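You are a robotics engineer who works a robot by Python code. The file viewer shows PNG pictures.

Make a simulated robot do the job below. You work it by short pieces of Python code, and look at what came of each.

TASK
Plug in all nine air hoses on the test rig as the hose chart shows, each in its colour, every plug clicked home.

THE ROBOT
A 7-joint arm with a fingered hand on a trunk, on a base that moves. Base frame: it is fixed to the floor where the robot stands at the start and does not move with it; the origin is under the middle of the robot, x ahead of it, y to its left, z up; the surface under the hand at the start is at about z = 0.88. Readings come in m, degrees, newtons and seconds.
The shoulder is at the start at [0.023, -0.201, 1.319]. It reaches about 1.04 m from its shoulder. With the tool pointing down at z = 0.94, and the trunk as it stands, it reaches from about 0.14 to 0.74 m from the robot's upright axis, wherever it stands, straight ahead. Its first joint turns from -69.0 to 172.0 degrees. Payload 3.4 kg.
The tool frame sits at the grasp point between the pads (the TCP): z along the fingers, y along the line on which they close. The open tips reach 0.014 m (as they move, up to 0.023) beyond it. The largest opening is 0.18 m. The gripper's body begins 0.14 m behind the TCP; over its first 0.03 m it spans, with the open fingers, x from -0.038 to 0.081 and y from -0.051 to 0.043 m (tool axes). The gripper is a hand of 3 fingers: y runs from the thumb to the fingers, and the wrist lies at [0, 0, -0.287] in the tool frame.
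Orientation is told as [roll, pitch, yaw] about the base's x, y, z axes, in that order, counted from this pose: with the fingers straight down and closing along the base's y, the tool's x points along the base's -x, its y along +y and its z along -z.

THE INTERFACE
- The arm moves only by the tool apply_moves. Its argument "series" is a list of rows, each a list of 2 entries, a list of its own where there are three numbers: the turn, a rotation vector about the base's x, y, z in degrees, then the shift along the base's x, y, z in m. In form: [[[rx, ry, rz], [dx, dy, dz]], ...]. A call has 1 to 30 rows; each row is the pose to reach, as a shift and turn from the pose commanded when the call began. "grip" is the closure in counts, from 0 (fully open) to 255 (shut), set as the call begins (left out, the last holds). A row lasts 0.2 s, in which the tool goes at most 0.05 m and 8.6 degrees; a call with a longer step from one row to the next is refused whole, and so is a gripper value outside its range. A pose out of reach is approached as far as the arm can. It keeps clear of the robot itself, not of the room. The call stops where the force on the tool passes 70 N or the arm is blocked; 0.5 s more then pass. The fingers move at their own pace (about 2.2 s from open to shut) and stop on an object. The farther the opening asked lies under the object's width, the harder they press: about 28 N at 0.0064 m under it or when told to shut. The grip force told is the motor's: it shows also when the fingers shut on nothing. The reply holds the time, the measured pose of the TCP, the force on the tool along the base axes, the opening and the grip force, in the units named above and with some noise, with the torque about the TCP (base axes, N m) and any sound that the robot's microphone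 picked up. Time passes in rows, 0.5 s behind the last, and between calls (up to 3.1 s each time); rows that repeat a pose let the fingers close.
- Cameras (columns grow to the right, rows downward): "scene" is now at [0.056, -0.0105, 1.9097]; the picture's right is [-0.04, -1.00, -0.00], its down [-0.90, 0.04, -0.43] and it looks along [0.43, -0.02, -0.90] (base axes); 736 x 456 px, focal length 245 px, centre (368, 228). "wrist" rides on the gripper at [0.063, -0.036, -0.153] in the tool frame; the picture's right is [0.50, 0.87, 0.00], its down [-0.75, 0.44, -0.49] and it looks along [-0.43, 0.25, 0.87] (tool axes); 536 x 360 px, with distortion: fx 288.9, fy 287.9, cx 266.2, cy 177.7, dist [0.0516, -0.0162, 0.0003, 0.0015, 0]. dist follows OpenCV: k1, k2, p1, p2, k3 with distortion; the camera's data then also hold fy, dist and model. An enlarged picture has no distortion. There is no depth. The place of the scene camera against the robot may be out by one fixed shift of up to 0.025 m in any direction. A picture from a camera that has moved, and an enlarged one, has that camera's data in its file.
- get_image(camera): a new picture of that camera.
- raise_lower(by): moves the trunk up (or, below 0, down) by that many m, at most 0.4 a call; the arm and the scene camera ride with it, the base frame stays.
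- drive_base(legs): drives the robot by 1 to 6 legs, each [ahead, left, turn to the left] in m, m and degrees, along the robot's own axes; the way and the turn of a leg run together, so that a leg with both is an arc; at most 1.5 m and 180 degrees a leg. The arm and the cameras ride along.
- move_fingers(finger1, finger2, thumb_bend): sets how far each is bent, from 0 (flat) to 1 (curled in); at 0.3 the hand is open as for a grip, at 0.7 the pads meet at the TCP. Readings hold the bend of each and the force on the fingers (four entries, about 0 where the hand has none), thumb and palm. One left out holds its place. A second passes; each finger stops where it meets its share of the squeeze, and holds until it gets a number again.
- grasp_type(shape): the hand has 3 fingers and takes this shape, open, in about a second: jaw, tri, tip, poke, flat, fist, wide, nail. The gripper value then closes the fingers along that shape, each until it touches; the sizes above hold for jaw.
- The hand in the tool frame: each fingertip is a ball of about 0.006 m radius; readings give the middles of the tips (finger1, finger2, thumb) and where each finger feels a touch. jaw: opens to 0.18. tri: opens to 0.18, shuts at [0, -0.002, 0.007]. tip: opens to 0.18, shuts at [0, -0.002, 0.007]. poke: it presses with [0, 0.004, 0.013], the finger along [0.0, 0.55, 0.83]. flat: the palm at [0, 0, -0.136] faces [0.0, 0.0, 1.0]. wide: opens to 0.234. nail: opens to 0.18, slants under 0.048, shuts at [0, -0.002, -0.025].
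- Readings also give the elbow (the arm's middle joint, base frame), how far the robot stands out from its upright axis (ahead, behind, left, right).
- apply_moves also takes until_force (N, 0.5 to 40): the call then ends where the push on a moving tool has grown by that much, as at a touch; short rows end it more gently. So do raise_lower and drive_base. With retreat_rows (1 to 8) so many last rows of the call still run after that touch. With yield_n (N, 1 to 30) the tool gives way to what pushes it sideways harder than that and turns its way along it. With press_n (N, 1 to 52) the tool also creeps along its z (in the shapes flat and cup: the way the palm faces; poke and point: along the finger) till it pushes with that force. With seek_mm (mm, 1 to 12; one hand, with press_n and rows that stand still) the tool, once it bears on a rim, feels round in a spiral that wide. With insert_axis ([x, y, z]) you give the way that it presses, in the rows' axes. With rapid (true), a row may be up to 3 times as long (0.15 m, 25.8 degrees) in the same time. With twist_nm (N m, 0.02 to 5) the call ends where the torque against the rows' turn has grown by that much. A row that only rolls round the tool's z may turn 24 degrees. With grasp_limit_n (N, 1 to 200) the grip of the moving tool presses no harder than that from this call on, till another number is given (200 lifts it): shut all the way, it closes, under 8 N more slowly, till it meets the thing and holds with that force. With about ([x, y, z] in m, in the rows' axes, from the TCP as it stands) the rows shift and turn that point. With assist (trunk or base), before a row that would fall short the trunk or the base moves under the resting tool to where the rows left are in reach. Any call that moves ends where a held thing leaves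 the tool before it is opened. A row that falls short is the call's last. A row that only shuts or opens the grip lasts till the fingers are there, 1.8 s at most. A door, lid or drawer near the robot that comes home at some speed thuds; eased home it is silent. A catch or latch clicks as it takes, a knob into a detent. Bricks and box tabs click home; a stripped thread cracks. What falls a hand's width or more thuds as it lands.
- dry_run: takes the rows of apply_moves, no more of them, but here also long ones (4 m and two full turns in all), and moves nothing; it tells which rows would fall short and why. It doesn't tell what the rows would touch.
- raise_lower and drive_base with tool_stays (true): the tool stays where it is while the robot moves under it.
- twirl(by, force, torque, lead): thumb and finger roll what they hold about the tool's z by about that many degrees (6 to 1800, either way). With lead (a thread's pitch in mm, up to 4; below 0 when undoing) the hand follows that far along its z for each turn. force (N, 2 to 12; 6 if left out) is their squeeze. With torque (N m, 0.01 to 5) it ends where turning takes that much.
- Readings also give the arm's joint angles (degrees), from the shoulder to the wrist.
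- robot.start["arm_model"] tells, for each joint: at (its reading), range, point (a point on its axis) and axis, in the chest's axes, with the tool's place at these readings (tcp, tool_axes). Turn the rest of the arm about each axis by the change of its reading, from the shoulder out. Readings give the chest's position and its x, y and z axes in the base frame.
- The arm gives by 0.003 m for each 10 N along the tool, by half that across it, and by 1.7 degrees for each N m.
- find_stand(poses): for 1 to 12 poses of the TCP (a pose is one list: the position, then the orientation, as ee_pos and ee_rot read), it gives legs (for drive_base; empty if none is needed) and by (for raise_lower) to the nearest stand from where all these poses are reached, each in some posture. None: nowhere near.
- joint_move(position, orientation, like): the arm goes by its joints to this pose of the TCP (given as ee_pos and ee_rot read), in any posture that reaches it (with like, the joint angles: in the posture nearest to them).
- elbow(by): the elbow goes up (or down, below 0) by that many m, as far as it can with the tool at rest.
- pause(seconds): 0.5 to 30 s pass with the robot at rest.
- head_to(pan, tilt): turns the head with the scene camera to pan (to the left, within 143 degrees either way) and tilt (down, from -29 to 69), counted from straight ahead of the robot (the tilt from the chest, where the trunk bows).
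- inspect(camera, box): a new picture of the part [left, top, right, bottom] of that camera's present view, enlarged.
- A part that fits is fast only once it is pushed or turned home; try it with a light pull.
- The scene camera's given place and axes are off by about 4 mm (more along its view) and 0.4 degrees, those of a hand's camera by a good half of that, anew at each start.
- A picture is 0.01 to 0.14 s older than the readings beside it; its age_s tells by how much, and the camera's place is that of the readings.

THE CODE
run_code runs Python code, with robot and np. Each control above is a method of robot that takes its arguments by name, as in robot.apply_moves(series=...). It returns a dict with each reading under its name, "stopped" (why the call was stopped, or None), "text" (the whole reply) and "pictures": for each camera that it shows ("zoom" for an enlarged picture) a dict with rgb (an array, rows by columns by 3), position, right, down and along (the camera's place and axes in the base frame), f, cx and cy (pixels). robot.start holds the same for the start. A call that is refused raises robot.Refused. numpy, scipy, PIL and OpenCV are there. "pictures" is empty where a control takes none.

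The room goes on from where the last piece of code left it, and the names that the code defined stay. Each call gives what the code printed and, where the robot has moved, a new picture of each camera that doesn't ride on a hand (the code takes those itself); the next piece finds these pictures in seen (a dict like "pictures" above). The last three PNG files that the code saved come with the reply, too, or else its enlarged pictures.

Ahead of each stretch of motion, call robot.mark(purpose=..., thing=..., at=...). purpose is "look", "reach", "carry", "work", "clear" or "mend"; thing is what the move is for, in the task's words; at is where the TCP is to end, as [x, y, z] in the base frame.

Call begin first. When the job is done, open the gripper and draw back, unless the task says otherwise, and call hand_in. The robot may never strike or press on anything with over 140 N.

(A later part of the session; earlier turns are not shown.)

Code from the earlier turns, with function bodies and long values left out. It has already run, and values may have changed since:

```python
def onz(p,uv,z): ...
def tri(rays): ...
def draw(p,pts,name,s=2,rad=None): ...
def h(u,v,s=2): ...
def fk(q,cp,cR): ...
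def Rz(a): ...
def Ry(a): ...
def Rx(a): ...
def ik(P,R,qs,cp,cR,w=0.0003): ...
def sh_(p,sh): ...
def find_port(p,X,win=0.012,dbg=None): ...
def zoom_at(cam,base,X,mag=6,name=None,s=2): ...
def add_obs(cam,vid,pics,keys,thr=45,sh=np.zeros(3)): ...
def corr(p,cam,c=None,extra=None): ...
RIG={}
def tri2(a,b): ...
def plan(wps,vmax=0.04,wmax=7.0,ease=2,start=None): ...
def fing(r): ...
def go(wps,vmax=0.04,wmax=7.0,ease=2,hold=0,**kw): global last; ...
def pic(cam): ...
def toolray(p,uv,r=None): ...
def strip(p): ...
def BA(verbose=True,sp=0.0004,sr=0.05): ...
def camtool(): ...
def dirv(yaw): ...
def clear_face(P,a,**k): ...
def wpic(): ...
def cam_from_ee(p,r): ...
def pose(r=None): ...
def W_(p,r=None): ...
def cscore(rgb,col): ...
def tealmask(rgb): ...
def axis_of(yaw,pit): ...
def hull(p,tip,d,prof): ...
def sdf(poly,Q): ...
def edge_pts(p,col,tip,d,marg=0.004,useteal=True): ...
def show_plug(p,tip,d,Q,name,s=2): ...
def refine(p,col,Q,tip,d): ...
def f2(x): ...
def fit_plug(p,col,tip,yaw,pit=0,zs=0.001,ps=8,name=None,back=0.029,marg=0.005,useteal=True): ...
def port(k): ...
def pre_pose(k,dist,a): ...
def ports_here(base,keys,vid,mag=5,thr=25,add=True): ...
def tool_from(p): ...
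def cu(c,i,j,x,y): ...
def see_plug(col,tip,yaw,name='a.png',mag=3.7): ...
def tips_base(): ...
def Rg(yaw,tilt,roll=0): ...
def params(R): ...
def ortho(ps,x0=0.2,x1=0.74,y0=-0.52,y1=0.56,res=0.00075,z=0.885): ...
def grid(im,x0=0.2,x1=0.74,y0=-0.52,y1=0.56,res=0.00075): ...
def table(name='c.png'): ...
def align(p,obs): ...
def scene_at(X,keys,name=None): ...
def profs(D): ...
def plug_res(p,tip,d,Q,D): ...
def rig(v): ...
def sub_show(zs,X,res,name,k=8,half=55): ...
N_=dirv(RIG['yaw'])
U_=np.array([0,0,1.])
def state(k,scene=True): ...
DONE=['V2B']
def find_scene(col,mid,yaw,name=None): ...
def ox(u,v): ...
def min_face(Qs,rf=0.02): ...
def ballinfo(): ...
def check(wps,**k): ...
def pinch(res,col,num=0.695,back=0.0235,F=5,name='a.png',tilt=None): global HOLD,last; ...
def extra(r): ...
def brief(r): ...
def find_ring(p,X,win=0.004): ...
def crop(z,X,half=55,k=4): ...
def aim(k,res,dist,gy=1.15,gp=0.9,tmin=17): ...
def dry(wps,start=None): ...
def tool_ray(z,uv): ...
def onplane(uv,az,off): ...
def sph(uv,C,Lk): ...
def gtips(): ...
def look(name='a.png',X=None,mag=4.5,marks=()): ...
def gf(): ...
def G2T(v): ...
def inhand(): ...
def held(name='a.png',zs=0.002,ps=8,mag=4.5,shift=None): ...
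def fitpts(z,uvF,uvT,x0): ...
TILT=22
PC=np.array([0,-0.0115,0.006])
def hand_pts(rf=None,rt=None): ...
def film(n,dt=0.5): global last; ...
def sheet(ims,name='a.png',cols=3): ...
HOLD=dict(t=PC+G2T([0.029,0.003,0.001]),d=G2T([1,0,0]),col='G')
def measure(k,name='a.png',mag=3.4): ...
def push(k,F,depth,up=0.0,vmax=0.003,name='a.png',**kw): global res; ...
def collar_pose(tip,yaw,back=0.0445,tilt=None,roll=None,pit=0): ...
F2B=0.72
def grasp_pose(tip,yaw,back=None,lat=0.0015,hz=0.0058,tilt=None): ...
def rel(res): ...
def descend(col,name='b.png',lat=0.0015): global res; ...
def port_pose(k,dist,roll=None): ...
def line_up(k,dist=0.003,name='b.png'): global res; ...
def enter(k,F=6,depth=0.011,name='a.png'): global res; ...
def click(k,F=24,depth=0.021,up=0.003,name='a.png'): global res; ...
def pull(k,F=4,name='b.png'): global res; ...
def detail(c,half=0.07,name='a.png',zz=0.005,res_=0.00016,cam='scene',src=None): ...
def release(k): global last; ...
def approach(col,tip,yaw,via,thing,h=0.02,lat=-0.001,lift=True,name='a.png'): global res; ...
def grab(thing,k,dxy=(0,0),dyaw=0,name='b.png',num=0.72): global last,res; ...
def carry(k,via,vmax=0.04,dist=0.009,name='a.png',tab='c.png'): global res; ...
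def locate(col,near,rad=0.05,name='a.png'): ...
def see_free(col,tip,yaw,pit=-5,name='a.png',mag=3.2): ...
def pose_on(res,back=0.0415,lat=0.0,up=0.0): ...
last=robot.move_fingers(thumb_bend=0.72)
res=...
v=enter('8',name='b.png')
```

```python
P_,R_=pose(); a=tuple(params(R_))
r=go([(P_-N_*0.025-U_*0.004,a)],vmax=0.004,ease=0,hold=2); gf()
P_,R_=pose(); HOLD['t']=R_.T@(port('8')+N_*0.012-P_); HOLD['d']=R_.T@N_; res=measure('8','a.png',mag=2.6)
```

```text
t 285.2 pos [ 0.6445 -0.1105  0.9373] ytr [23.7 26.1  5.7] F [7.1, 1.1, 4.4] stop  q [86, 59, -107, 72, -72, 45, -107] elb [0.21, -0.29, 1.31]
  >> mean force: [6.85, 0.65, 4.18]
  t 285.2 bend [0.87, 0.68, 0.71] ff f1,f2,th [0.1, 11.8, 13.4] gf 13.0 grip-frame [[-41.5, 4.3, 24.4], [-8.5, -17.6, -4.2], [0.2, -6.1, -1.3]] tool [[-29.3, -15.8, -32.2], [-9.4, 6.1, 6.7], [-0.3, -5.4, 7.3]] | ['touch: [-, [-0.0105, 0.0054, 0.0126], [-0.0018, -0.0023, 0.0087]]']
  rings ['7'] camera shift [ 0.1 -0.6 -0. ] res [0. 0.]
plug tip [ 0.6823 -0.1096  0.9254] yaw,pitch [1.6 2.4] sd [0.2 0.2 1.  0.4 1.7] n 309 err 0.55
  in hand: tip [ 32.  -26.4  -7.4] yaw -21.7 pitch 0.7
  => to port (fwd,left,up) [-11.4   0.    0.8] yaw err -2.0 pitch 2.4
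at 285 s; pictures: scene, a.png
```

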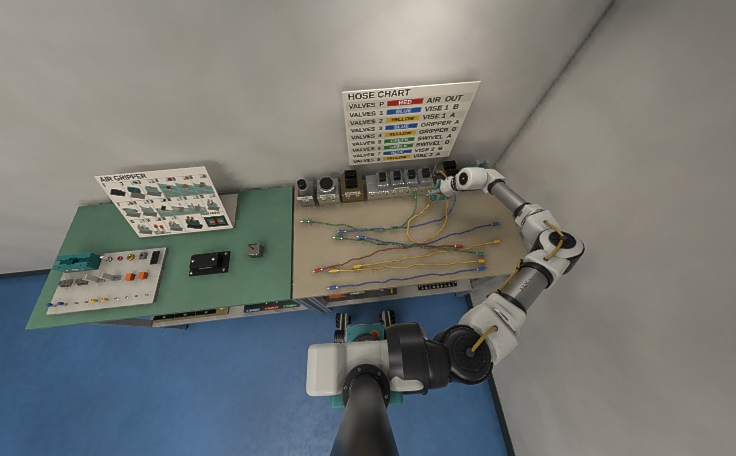

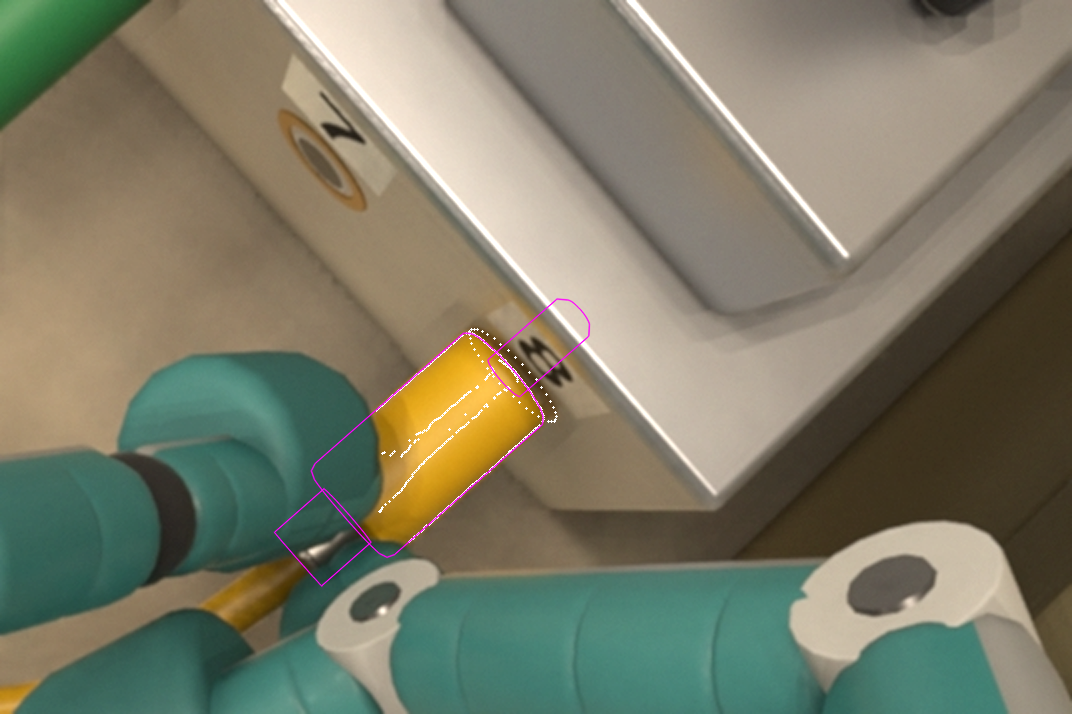

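```python
DONE.append('8'); THO=0.625; ROLL=8
release('8')
b1=find_scene('B',(0.491,0.315),90,'b.png')
approach('B',b1[0],b1[1],[(0.57,-0.03,0.98,25),(0.51,0.17,0.965,70)],'blue plug for VALVES 7',lat=0.0); table('c.png')
```

```text
t 286.5 bend [0.87, 0.72, 0.62] ff f1,f2,th [0.1, 8.2, 0.1] gf 3.9 grip-frame [[-41.5, 4.3, 24.4], [1.1, -13.0, 2.3], [0.1, 14.0, -0.9]] tool [[-29.3, -15.8, -32.2], [1.9, 1.5, 4.3], [-0.3, -25.5, 6.9]] | ['touch: [-, [0.0026, -0.0002, 0.0103], -]']
plug tip [0.4896 0.3384 0.8884] yaw,pitch [90.9  0. ] sd [0.1 0.  0.1 0.2 0.2] n 300 err 0.38
16 rows; face room 12 mm; every row is in reach
t 290.4 pos [0.5035 0.2973 0.9095] ytr [91.1 22.2  8.6] F [-0.1, -0.9, 0.3] stop  q [82, 22, -105, 72, -69, 60, -138] elb [0.35, -0.09, 1.27]
  t 290.4 bend [0.87, 0.77, 0.62] ff f1,f2,th [0.0, 0.0, 0.0] gf 0.0 grip-frame [[-41.5, 4.3, 24.4], [9.8, -2.8, 12.0], [0.4, 11.7, -0.8]] tool [[-29.3, -15.8, -32.2], [13.6, -8.7, -1.5], [0.1, -23.2, 6.9]] | []
plug tip [0.4901 0.3371 0.8885] yaw,pitch [90.8 -0.8] sd [0.1 0.1 0.4 0.2 0.5] n 163 err 0.1
  in hand: tip [ 37.8  -2.2 -17.2] yaw -0.4 pitch -0.9
at 290 s; pictures: scene, b.png, a.png, c.png
```

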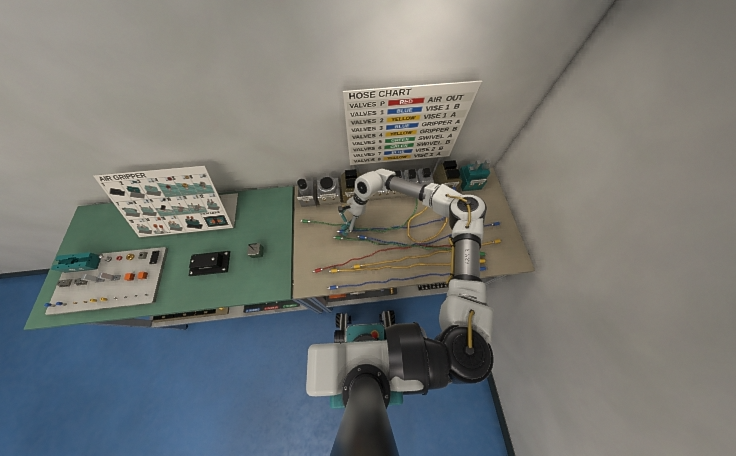

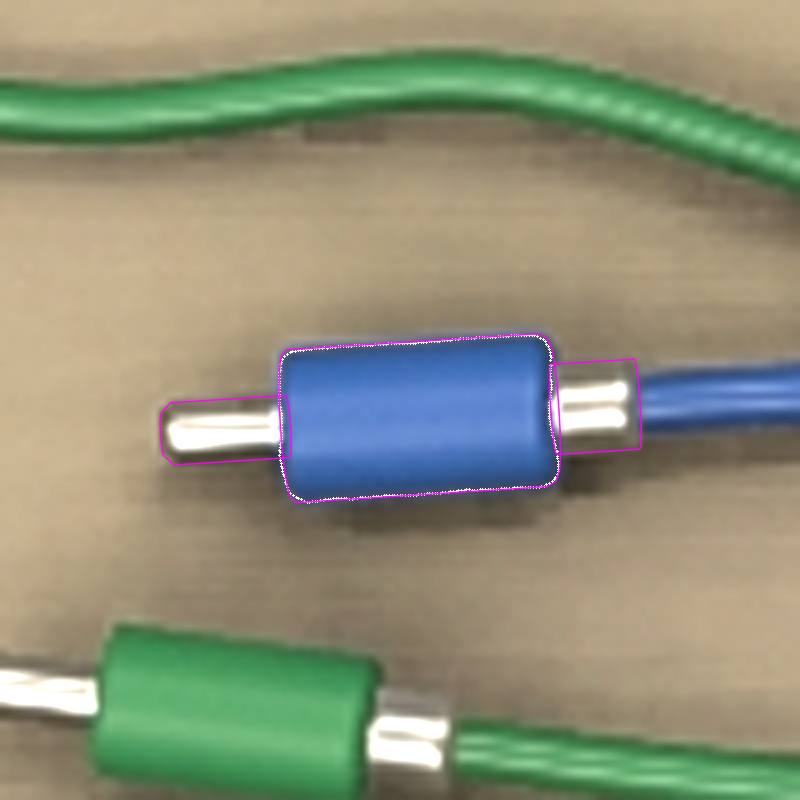

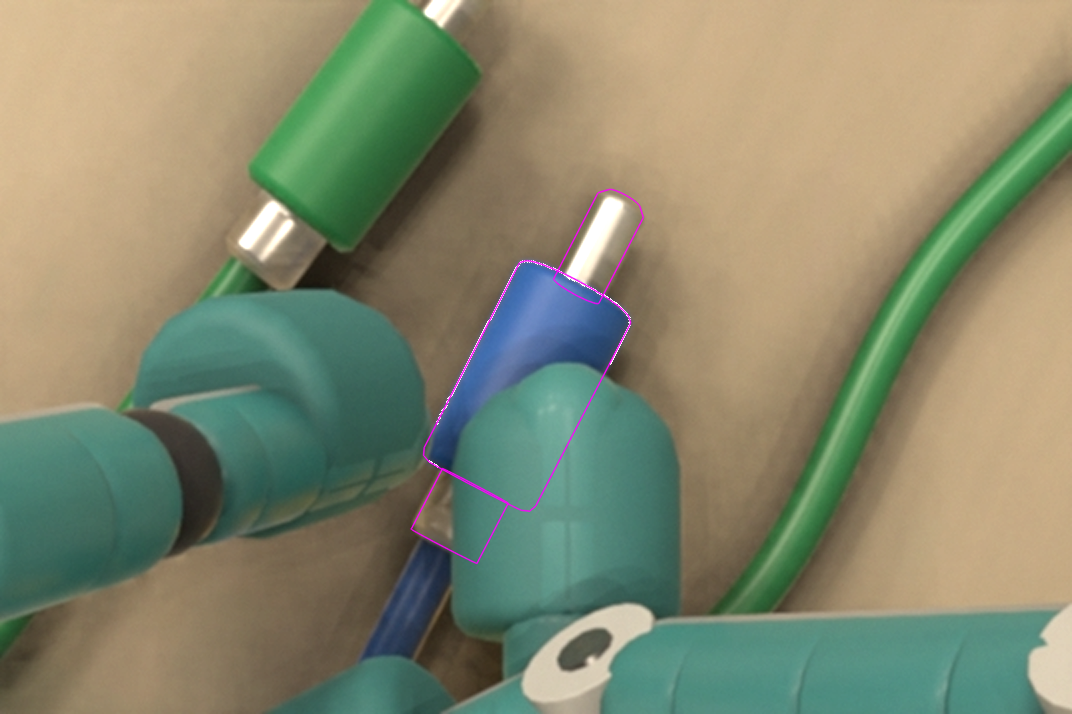

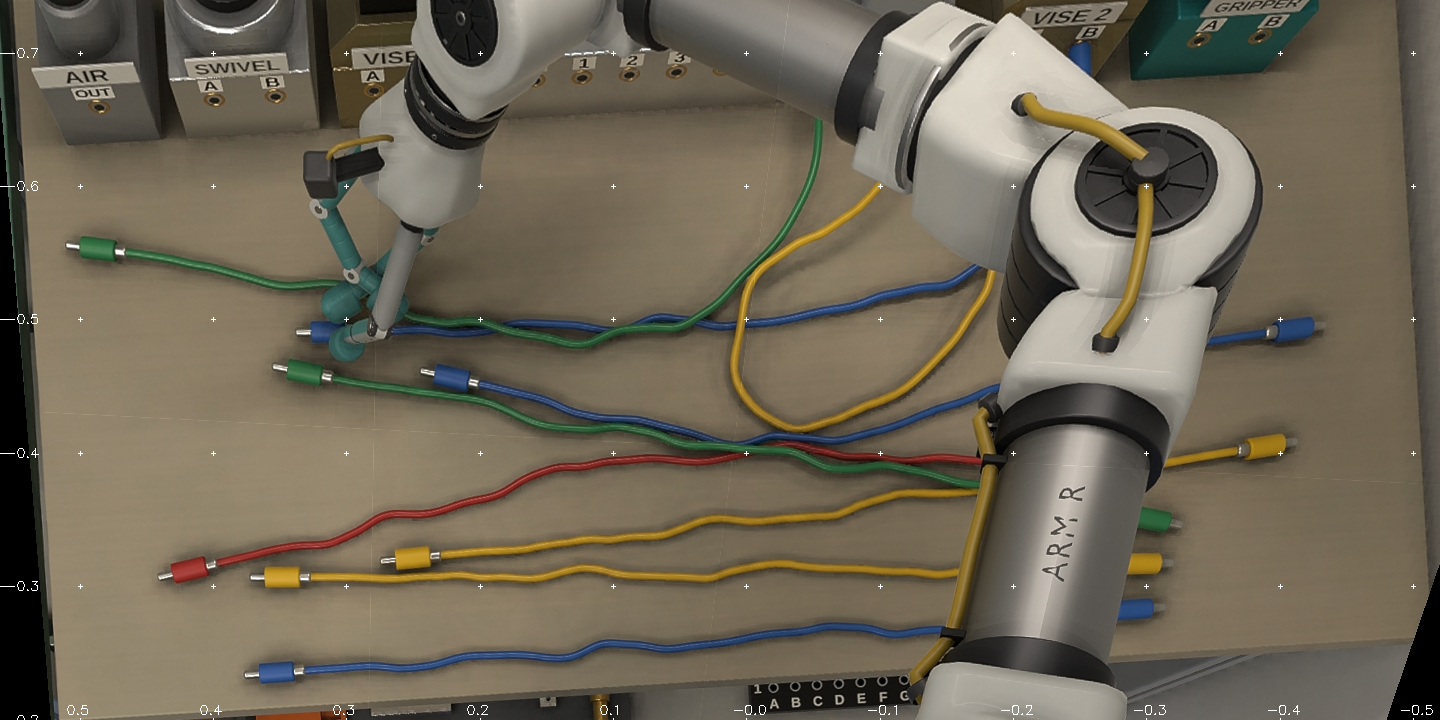

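```python
def release(k):
    global last
    P_,R_=pose(); robot.mark(purpose='clear',thing='plug in port '+k,at=(P_+[-0.01,0,0.03]).tolist())
    last=robot.move_fingers(thumb_bend=THO); gf()
def ready(th=None):
    "set finger 2 at the centre line if it has been pushed off"
    global last
    f=np.array(last['fingertips'][1])*1e3; kw={}
    if abs(f[0])>1.8 or abs(f[1])>2.2: kw['finger2']=F2B
    if th: kw['thumb_bend']=th
    if kw: last=robot.move_fingers(**kw); gf()
def snug(col,want=0.0412,name=None):
    global res
    t=Rg(0,TILT,0)@(HOLD['t']-PC); fx=min(gtips()[1][0]/1e3,0); e=t[0]-0.5*fx-want
    if e>0.0008:
        P_,R_=pose(); r=go([(P_+dirv(res[1])*e,tuple(params(R_)))],vmax=0.004,ease=0); res=see_plug(col,res[0],res[1],name=name,mag=3.2); rel(res)
F2B=0.723; ready(); descend('B',name='a.png',lat=0.0); snug('B',name='a.png')
```

```text
t 291.2 bend [0.87, 0.72, 0.62] ff f1,f2,th [0.1, 0.0, 0.0] gf 0.1 grip-frame [[-41.5, 4.3, 24.4], [-0.7, -11.7, 2.7], [0.4, 11.7, -0.8]] tool [[-29.3, -15.8, -32.2], [0.4, 0.2, 3.2], [0.1, -23.2, 6.9]] | []
t 293.3 pos [0.5032 0.2926 0.8906] ytr [91.  22.3  7.9] F [-0.1, -0.2, 1.7] stop stopped in row 7: the force on the tool changed by as much a q [80, 23, -105, 72, -70, 58, -139] elb [0.35, -0.1, 1.26]
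  t 293.3 bend [0.87, 0.72, 0.62] ff f1,f2,th [0.1, 0.0, 0.7] gf 0.0 grip-frame [[-41.5, 4.3, 24.4], [-0.7, -11.7, 2.7], [0.3, 13.8, -0.6]] tool [[-29.3, -15.8, -32.2], [0.4, 0.2, 3.2], [0.0, -25.3, 6.7]] | ['touch: [-, -, [-0.0043, -0.0257, 0.0141]]']
  tip heights [6.8 6.9]
plug tip [0.49   0.3372 0.8889] yaw,pitch [90.8 -0.2] sd [0.1 0.1 0.3 0.1 0.5] n 290 err 0.09
  in hand: tip [42.6  0.5  1.9] yaw -0.2 pitch -0.5
t 295.1 pos [0.5034 0.2936 0.8911] ytr [91.  22.3  7.9] F [1.0, 0.4, 4.8] stop  q [80, 23, -105, 72, -70, 58, -139] elb [0.35, -0.1, 1.26]
plug tip [0.4904 0.3365 0.8898] yaw,pitch [90.8 -0.1] sd [0.1 0.  0.4 0.2 0.5] n 281 err 0.2
  in hand: tip [40.8  0.5  2.3] yaw -0.2 pitch -0.4
at 296 s; pictures: scene, a.png
```

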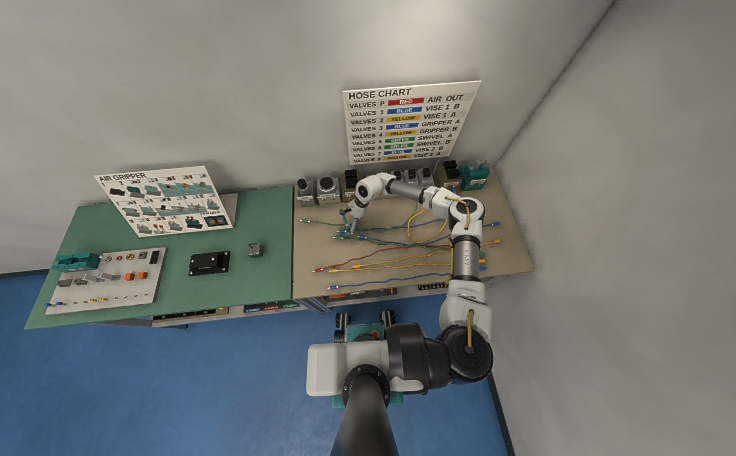

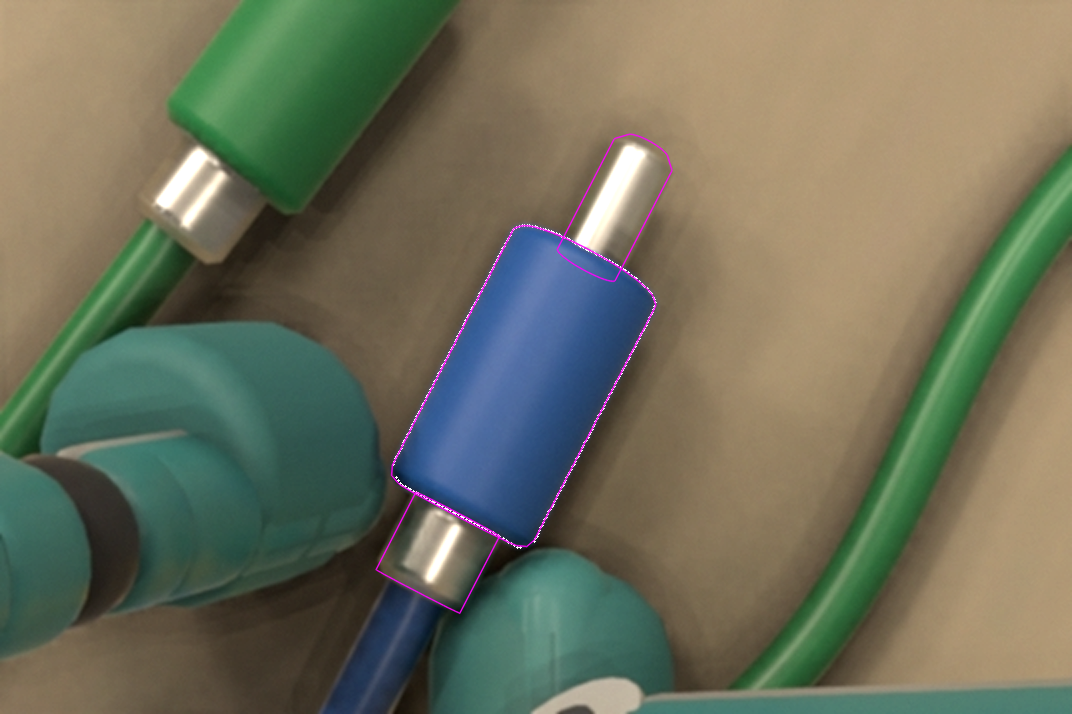

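```python
def snug(col,want=0.0412,name=None):
    global res
    t=Rg(0,TILT,0)@(HOLD['t']-PC); fx=min(gtips()[1][0]/1e3,0); e=t[0]-0.5*fx-want
    if e>0.0008:
        P_,R_=pose(); r=go([(P_+dirv(res[1])*e+U_*0.0008,tuple(params(R_)))],vmax=0.004,ease=0); res=see_plug(col,res[0],res[1],name=name,mag=3.2); rel(res)
grab('blue plug to VALVES 7','7',(-0.004,-0.004),-2)
```

```text
t 297.1 bend [0.87, 0.72, 0.68] ff f1,f2,th [0.1, 4.7, 14.5] gf 9.5 grip-frame [[-41.5, 4.3, 24.4], [-0.8, -11.4, 0.6], [2.0, 6.2, -4.4]] tool [[-29.3, -15.8, -32.2], [-0.5, -0.1, 5.1], [0.2, -17.7, 10.8]] | ['touch: [-, [-0.0005, -0.005, 0.0071], [-0.0023, -0.0165, 0.0147]]']
t 298.3 pos [0.5034 0.2957 0.8953] ytr [91.  22.2  8.2] F [-0.2, -1.7, 2.2] stop stopped in row 2: the held thing left the tool; the commande q [81, 23, -105, 72, -70, 59, -139] elb [0.35, -0.09, 1.26]
  t 298.3 bend [0.87, 0.71, 0.7] ff f1,f2,th [0.1, 4.7, 6.1] gf 4.9 grip-frame [[-41.5, 4.3, 24.4], [0.5, -15.4, -0.5], [1.7, 1.6, -3.9]] tool [[-29.3, -15.8, -32.2], [0.3, 3.9, 6.7], [0.1, -13.1, 10.3]] | ['touch: [-, [-0.0001, 0.0002, 0.0086], [-0.0003, -0.01, 0.0116]]']
plug tip [0.5012 0.3405 0.8892] yaw,pitch [85.8 -0.5] sd [0.1 0.1 0.4 0.2 1.1] n 212 err 0.06
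  in hand: tip [ 42.5 -11.   -0.9] yaw -5.2 pitch 0.1
at 298 s; pictures: scene, b.png
```

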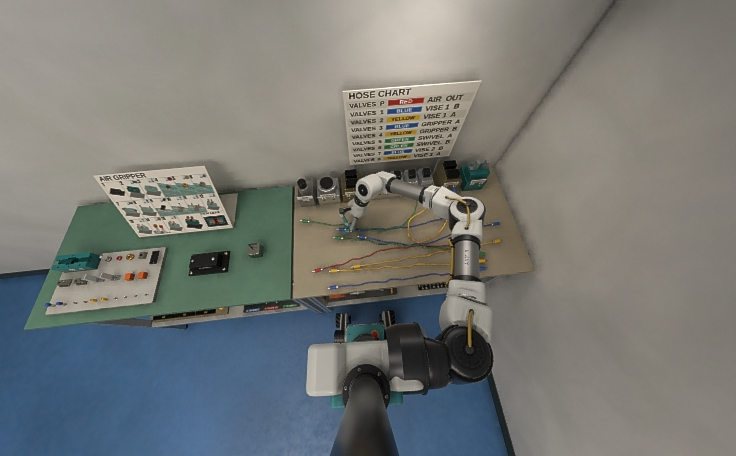

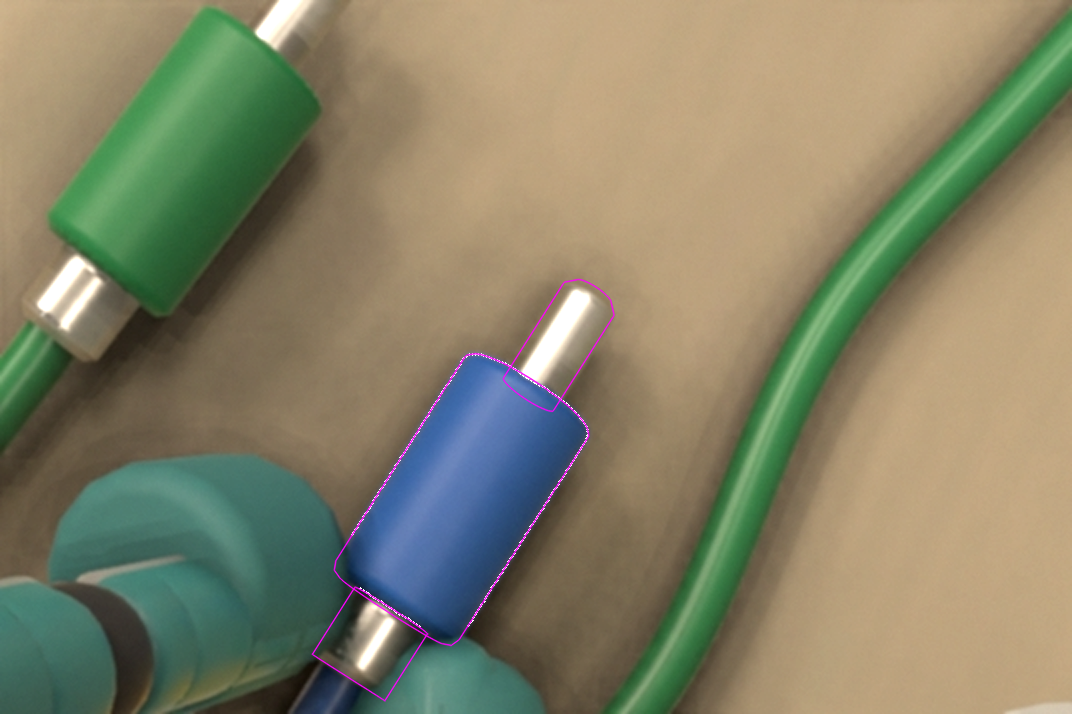

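```python
print(grab('blue plug to VALVES 7','7',(-0.004,-0.004),-2,num=0.725))
```

```text
t 299.2 bend [0.87, 0.71, 0.69] ff f1,f2,th [0.1, 15.7, 16.4] gf 16.2 grip-frame [[-41.5, 4.3, 24.4], [-2.1, -14.5, 0.7], [1.1, -0.6, -3.0]] tool [[-29.3, -15.8, -32.2], [-1.7, 3.0, 4.6], [-0.1, -10.9, 9.2]] | ['touch: [-, [-0.0007, 0.0001, 0.005], [0.0, -0.0088, 0.0076]]']
t 300.5 pos [0.4992 0.2908 0.9125] ytr [89.3 22.5  8.1] F [-0.2, -0.3, -0.7] stop  q [82, 25, -105, 76, -70, 59, -135] elb [0.35, -0.11, 1.27]
  t 300.5 bend [0.87, 0.71, 0.69] ff f1,f2,th [0.1, 15.6, 15.7] gf 15.7 grip-frame [[-41.5, 4.3, 24.4], [-2.1, -14.5, 0.7], [1.1, -0.6, -3.0]] tool [[-29.3, -15.8, -32.2], [-1.7, 3.0, 4.6], [-0.1, -10.9, 9.2]] | ['touch: [-, [-0.001, 0.0005, 0.0048], [0.0004, -0.0085, 0.0088]]']
plug tip [0.5049 0.3329 0.9104] yaw,pitch [75.3  3.5] sd [0.1 0.1 0.4 0.2 1. ] n 186 err 0.07
  in hand: tip [ 39.9 -16.9   3.8] yaw -13.4 pitch 4.9
True
at 300 s; pictures: scene, b.png
```

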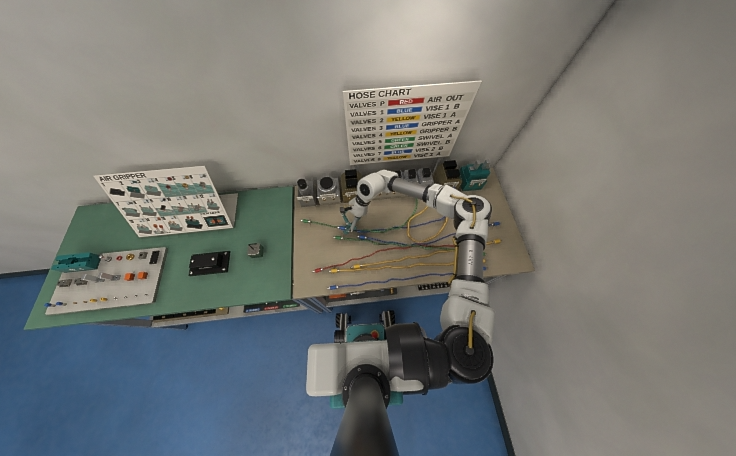

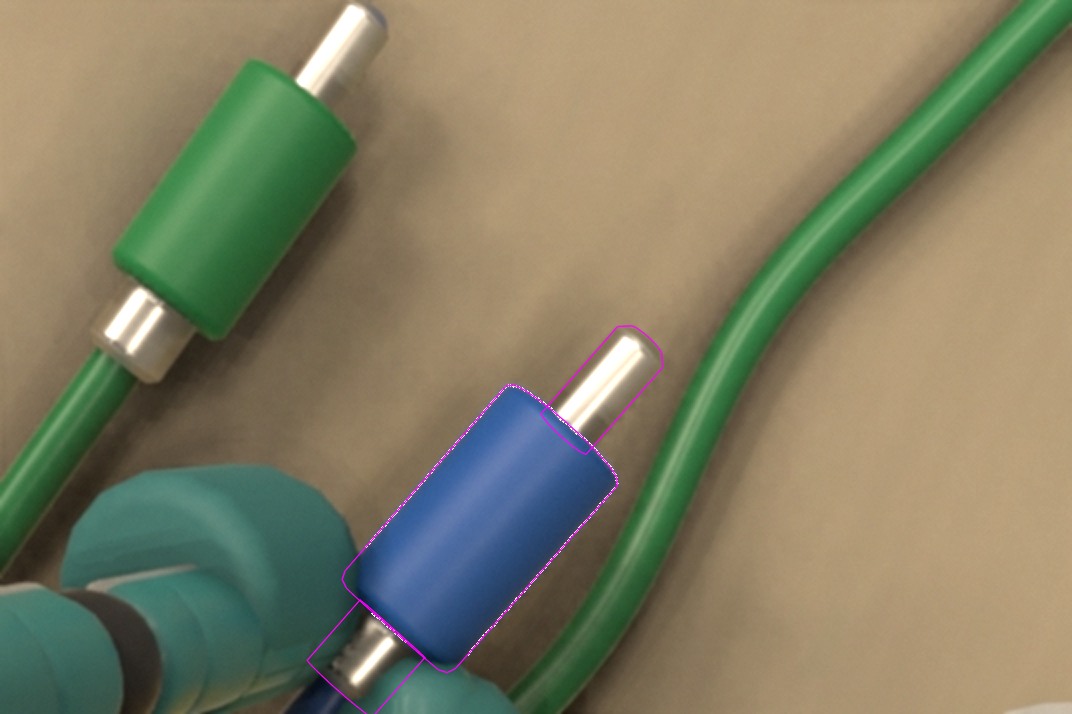

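```python
carry('7',[(0.455,0.265,0.95,82,0),(0.425,0.17,0.975,58,3),(0.43,0.03,0.98,28,3),(0.50,-0.075,0.955,16,0)],dist=0.011)
```

```text
18 rows; face room 23 mm; every row is in reach
t 305.2 pos [ 0.6174 -0.0833  0.9318] ytr [16.7 18.7  7.9] F [-0.4, 0.6, -0.3] stop  q [89, 56, -111, 75, -76, 50, -92] elb [0.23, -0.28, 1.32]
  t 305.2 bend [0.87, 0.71, 0.7] ff f1,f2,th [0.1, 15.0, 14.6] gf 15.2 grip-frame [[-41.5, 4.3, 24.4], [-3.1, -15.0, 0.6], [1.1, -0.6, -3.0]] tool [[-29.3, -15.8, -32.2], [-2.7, 3.5, 4.3], [-0.1, -10.9, 9.2]] | ['touch: [-, [-0.0017, 0.0009, 0.006], [-0.0011, -0.008, 0.0089]]']
  rings ['7'] camera shift [ 0.7 -1.4  0. ] res [0.1 0. ]
plug tip [ 0.6597 -0.0804  0.9249] yaw,pitch [-0.7 -1. ] sd [0.1 0.1 0.6 0.2 1.1] n 172 err 0.21
  in hand: tip [ 39.  -20.2   2.2] yaw -17.3 pitch 4.5
  => to port (fwd,left,up) [9.4 3.6 1.3] yaw err -4.2 pitch -1.0
at 305 s; pictures: scene, c.png, a.png
```

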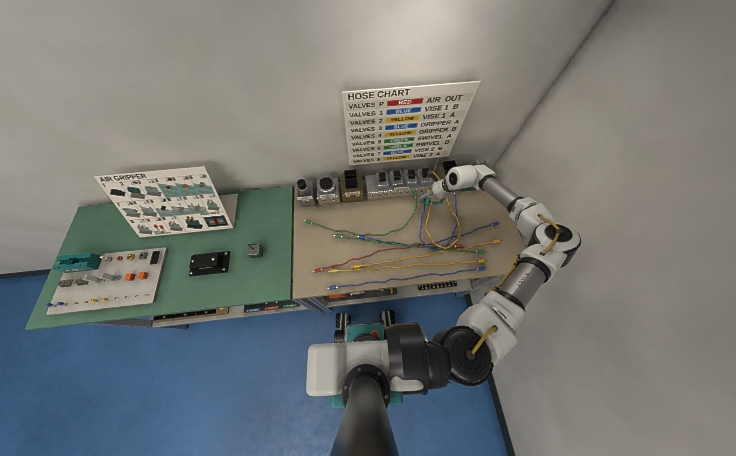

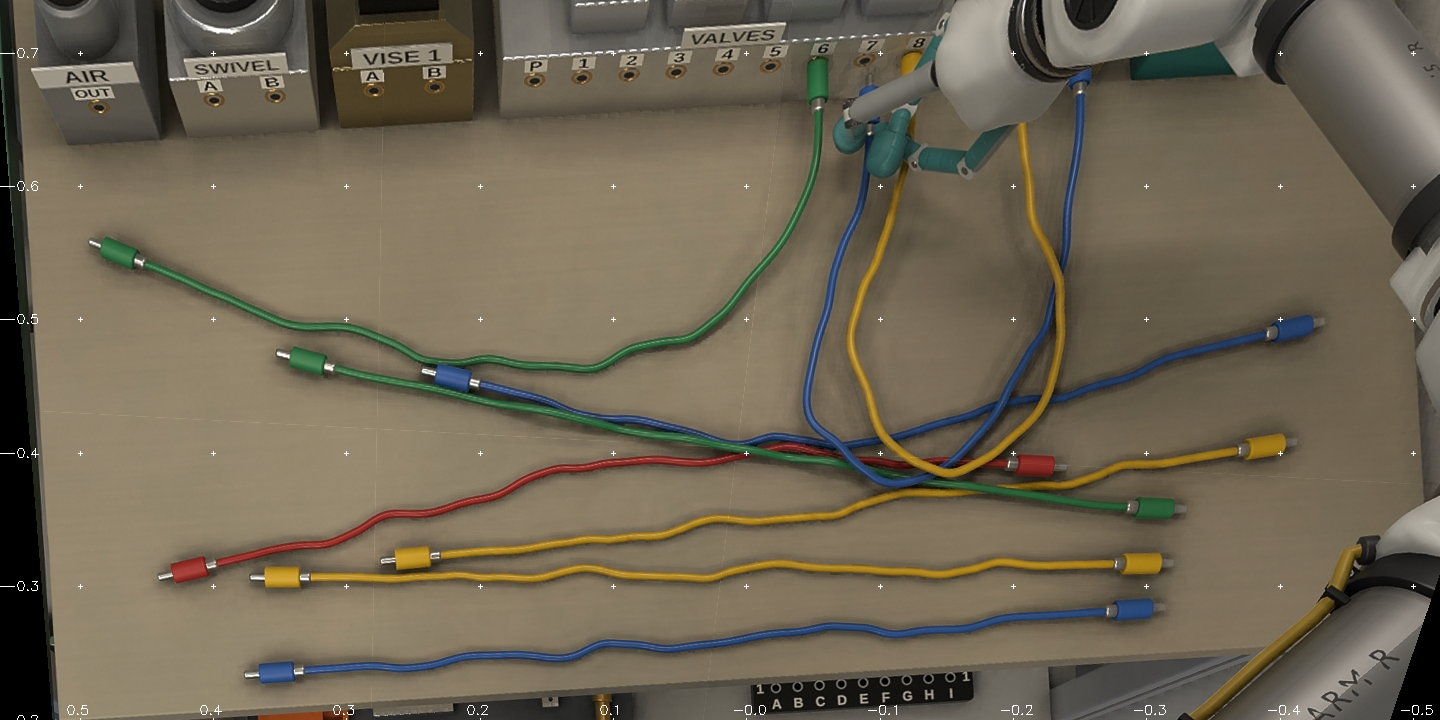

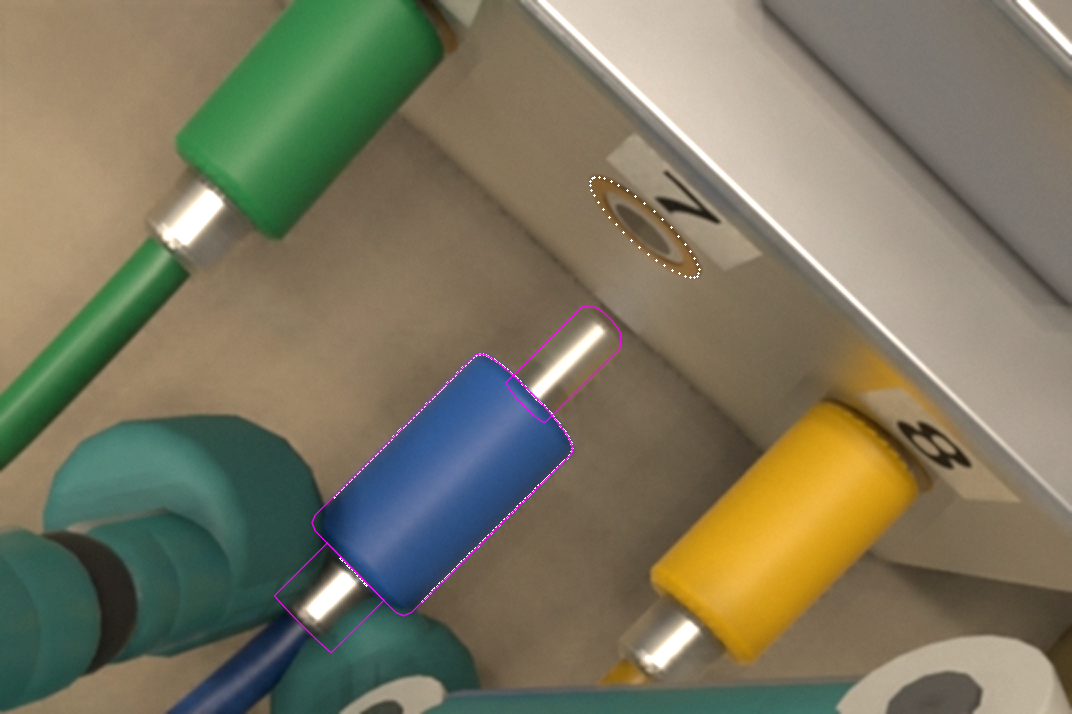

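```python
robot.mark(purpose='work',thing='blue plug into VALVES 7',at=(port_pose('7',-0.012)[0]).tolist())
v=line_up('7',0.004,name=None)
if abs(v[1])<0.002 and abs(v[2])<0.002:
    v=enter('7',name='b.png')
    if v[0]<-0.0035 and abs(res[1]-RIG['yaw'])<7 and abs(res[2])<7:
        ok=click('7',F=27,up=0.003,depth=0.024)
```

```text
t 306.2 pos [ 0.6214 -0.0841  0.9319] ytr [21.2 19.4  8. ] F [0.5, -0.2, -0.8] stop  q [88, 56, -109, 73, -73, 51, -100] elb [0.23, -0.27, 1.31]
  rings ['7'] camera shift [0.4 0.4 0. ] res [-0. -0.]
plug tip [ 0.6631 -0.0763  0.9254] yaw,pitch [3.8 0.7] sd [0.1 0.1 0.6 0.2 1.2] n 170 err 0.15
  in hand: tip [ 39.1 -20.4   2.2] yaw -17.2 pitch 5.5
  => to port (fwd,left,up) [ 5.8 -0.4  0.8] yaw err 0.2 pitch 0.7
t 308.3 pos [ 0.6342 -0.0822  0.9333] ytr [21.3 19.4  8. ] F [-3.3, 0.1, -0.3] stop stopped in row 6: the force on the tool changed by as much a q [87, 54, -108, 70, -72, 52, -101] elb [0.24, -0.27, 1.31]
  t 308.3 bend [0.87, 0.71, 0.69] ff f1,f2,th [0.1, 14.9, 15.6] gf 15.4 grip-frame [[-41.5, 4.3, 24.4], [-4.3, -14.4, 0.1], [1.1, -0.6, -3.0]] tool [[-29.3, -15.8, -32.2], [-3.9, 2.9, 4.3], [-0.1, -10.9, 9.2]] | ['touch: [-, [-0.0033, -0.0009, 0.0065], [-0.0002, -0.0086, 0.0084]]']
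plug tip [ 0.6751 -0.0746  0.9256] yaw,pitch [ 3.3 -0.8] sd [0.1 0.1 0.6 0.2 1.2] n 171 err 0.12
  in hand: tip [ 38.3 -20.5   0.9] yaw -18.0 pitch 4.2
  => to port (fwd,left,up) [-6.3 -1.3  0.6] yaw err -0.2 pitch -0.8
t 310.5 pos [ 0.6427 -0.0826  0.9336] ytr [21.9 18.5  8.2] F [-30.0, 1.1, -0.2] stop  q [86, 51, -108, 65, -70, 54, -104] elb [0.25, -0.25, 1.31]
  >> heard: snap
  t 310.5 bend [0.87, 0.7, 0.69] ff f1,f2,th [0.0, 14.6, 25.6] gf 20.5 grip-frame [[-41.5, 4.3, 24.4], [-5.7, -15.8, -1.3], [0.4, -1.5, -1.6]] tool [[-29.3, -15.8, -32.2], [-5.8, 4.3, 5.1], [-0.2, -10.0, 7.6]] | ['touch: [-, [-0.0036, 0.0021, 0.0062], [0.0005, -0.0089, 0.0079]]']
plug tip [ 0.6808 -0.0759  0.9258] yaw,pitch [ 3.7 -0.2] sd [0.1 0.1 0.5 0.2 1.1] n 152 err 0.07
  in hand: tip [ 35.4 -20.8   1.3] yaw -18.2 pitch 5.6
  => to port (fwd,left,up) [-11.9   0.4   0.4] yaw err 0.1 pitch -0.2
at 310 s; pictures: scene, b.png, a.png
```

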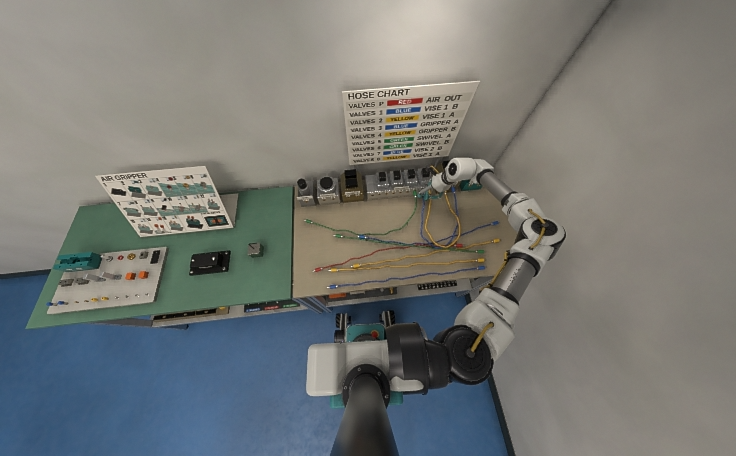

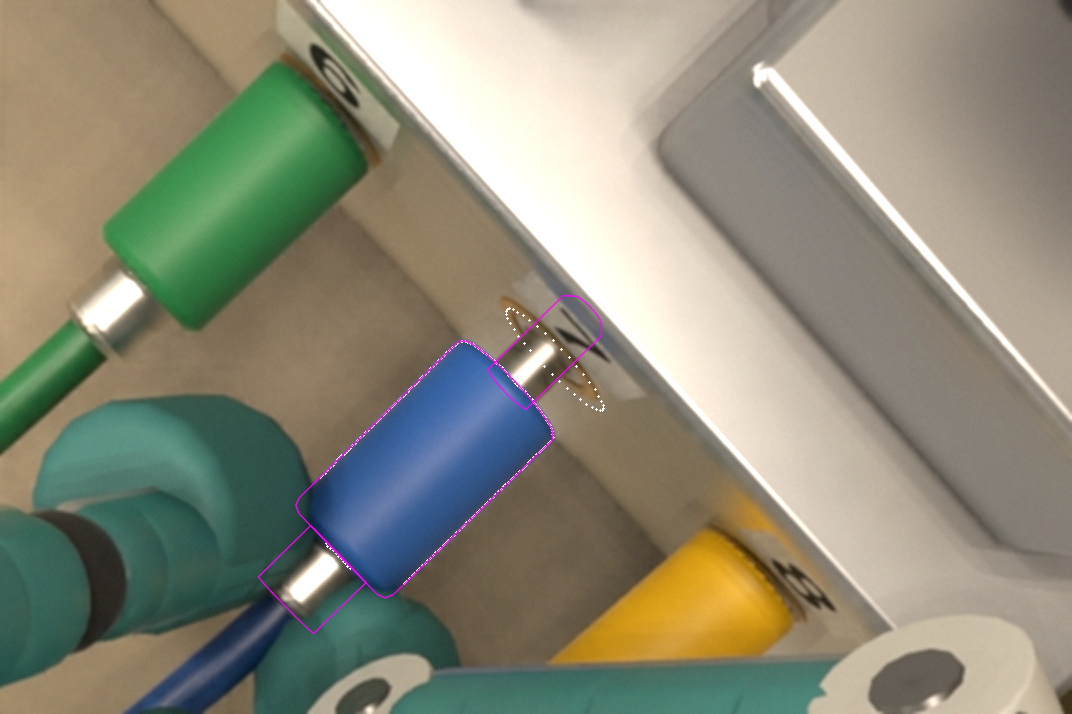

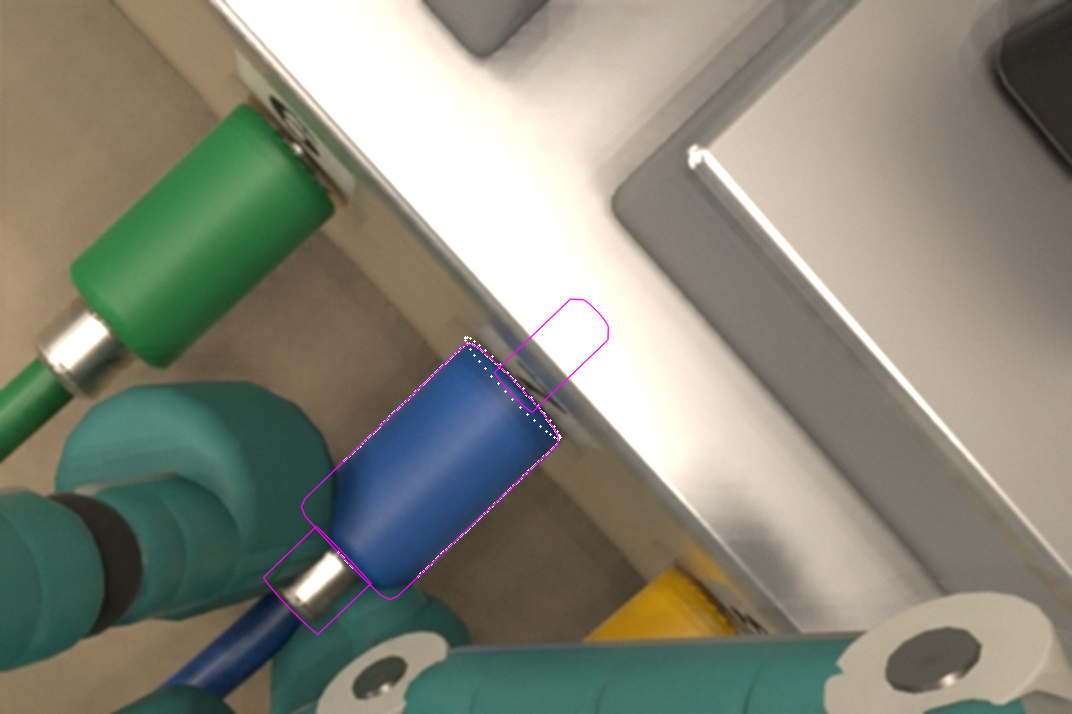

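```python
def pull(k,F=4,name='b.png'):
    global res
    P_,R_=pose(); a=tuple(params(R_)); f=-np.array(last['force'])@N_
    r=go([(P_-N_*(f+F)/1500-U_*0.0001*f,a)],vmax=0.005,ease=0,hold=2); gf()
    P_,R_=pose(); HOLD['t']=R_.T@(port(k)+N_*0.012-P_); HOLD['d']=R_.T@N_; res=measure(k,name,mag=2.8); return -rig(port(k)-res[0])[0]
print('depth',pull('7'))
detail((0.46,0.27),half=0.1,res_=0.0002,name='a.png'); table('c.png')
```

```text
t 311.9 pos [ 0.6376 -0.0809  0.9338] ytr [21.3 19.8  7.9] F [3.5, 1.4, -0.6] stop  q [87, 54, -108, 70, -73, 52, -101] elb [0.24, -0.26, 1.31]
  >> mean force: [1.61, 2.11, -0.63]
  t 311.9 bend [0.87, 0.7, 0.69] ff f1,f2,th [0.1, 12.3, 13.0] gf 12.4 grip-frame [[-41.5, 4.3, 24.4], [-3.1, -18.4, -0.7], [1.2, -6.2, -1.4]] tool [[-29.3, -15.8, -32.2], [-3.1, 6.9, 5.5], [0.6, -5.3, 7.8]] | ['touch: [-, [-0.0021, 0.0037, 0.0073], [-0.0011, -0.0048, 0.0072]]']
plug tip [ 0.6798 -0.0746  0.9253] yaw,pitch [ 5.  -0.3] sd [0.1 0.1 0.6 0.2 1.2] n 158 err 0.1
  in hand: tip [ 39.1 -22.3   0. ] yaw -16.3 pitch 4.1
  => to port (fwd,left,up) [-11.1  -1.    0.9] yaw err 1.4 pitch -0.3
depth 0.011050816678903492
at 312 s; pictures: scene, b.png, a.png, c.png
```

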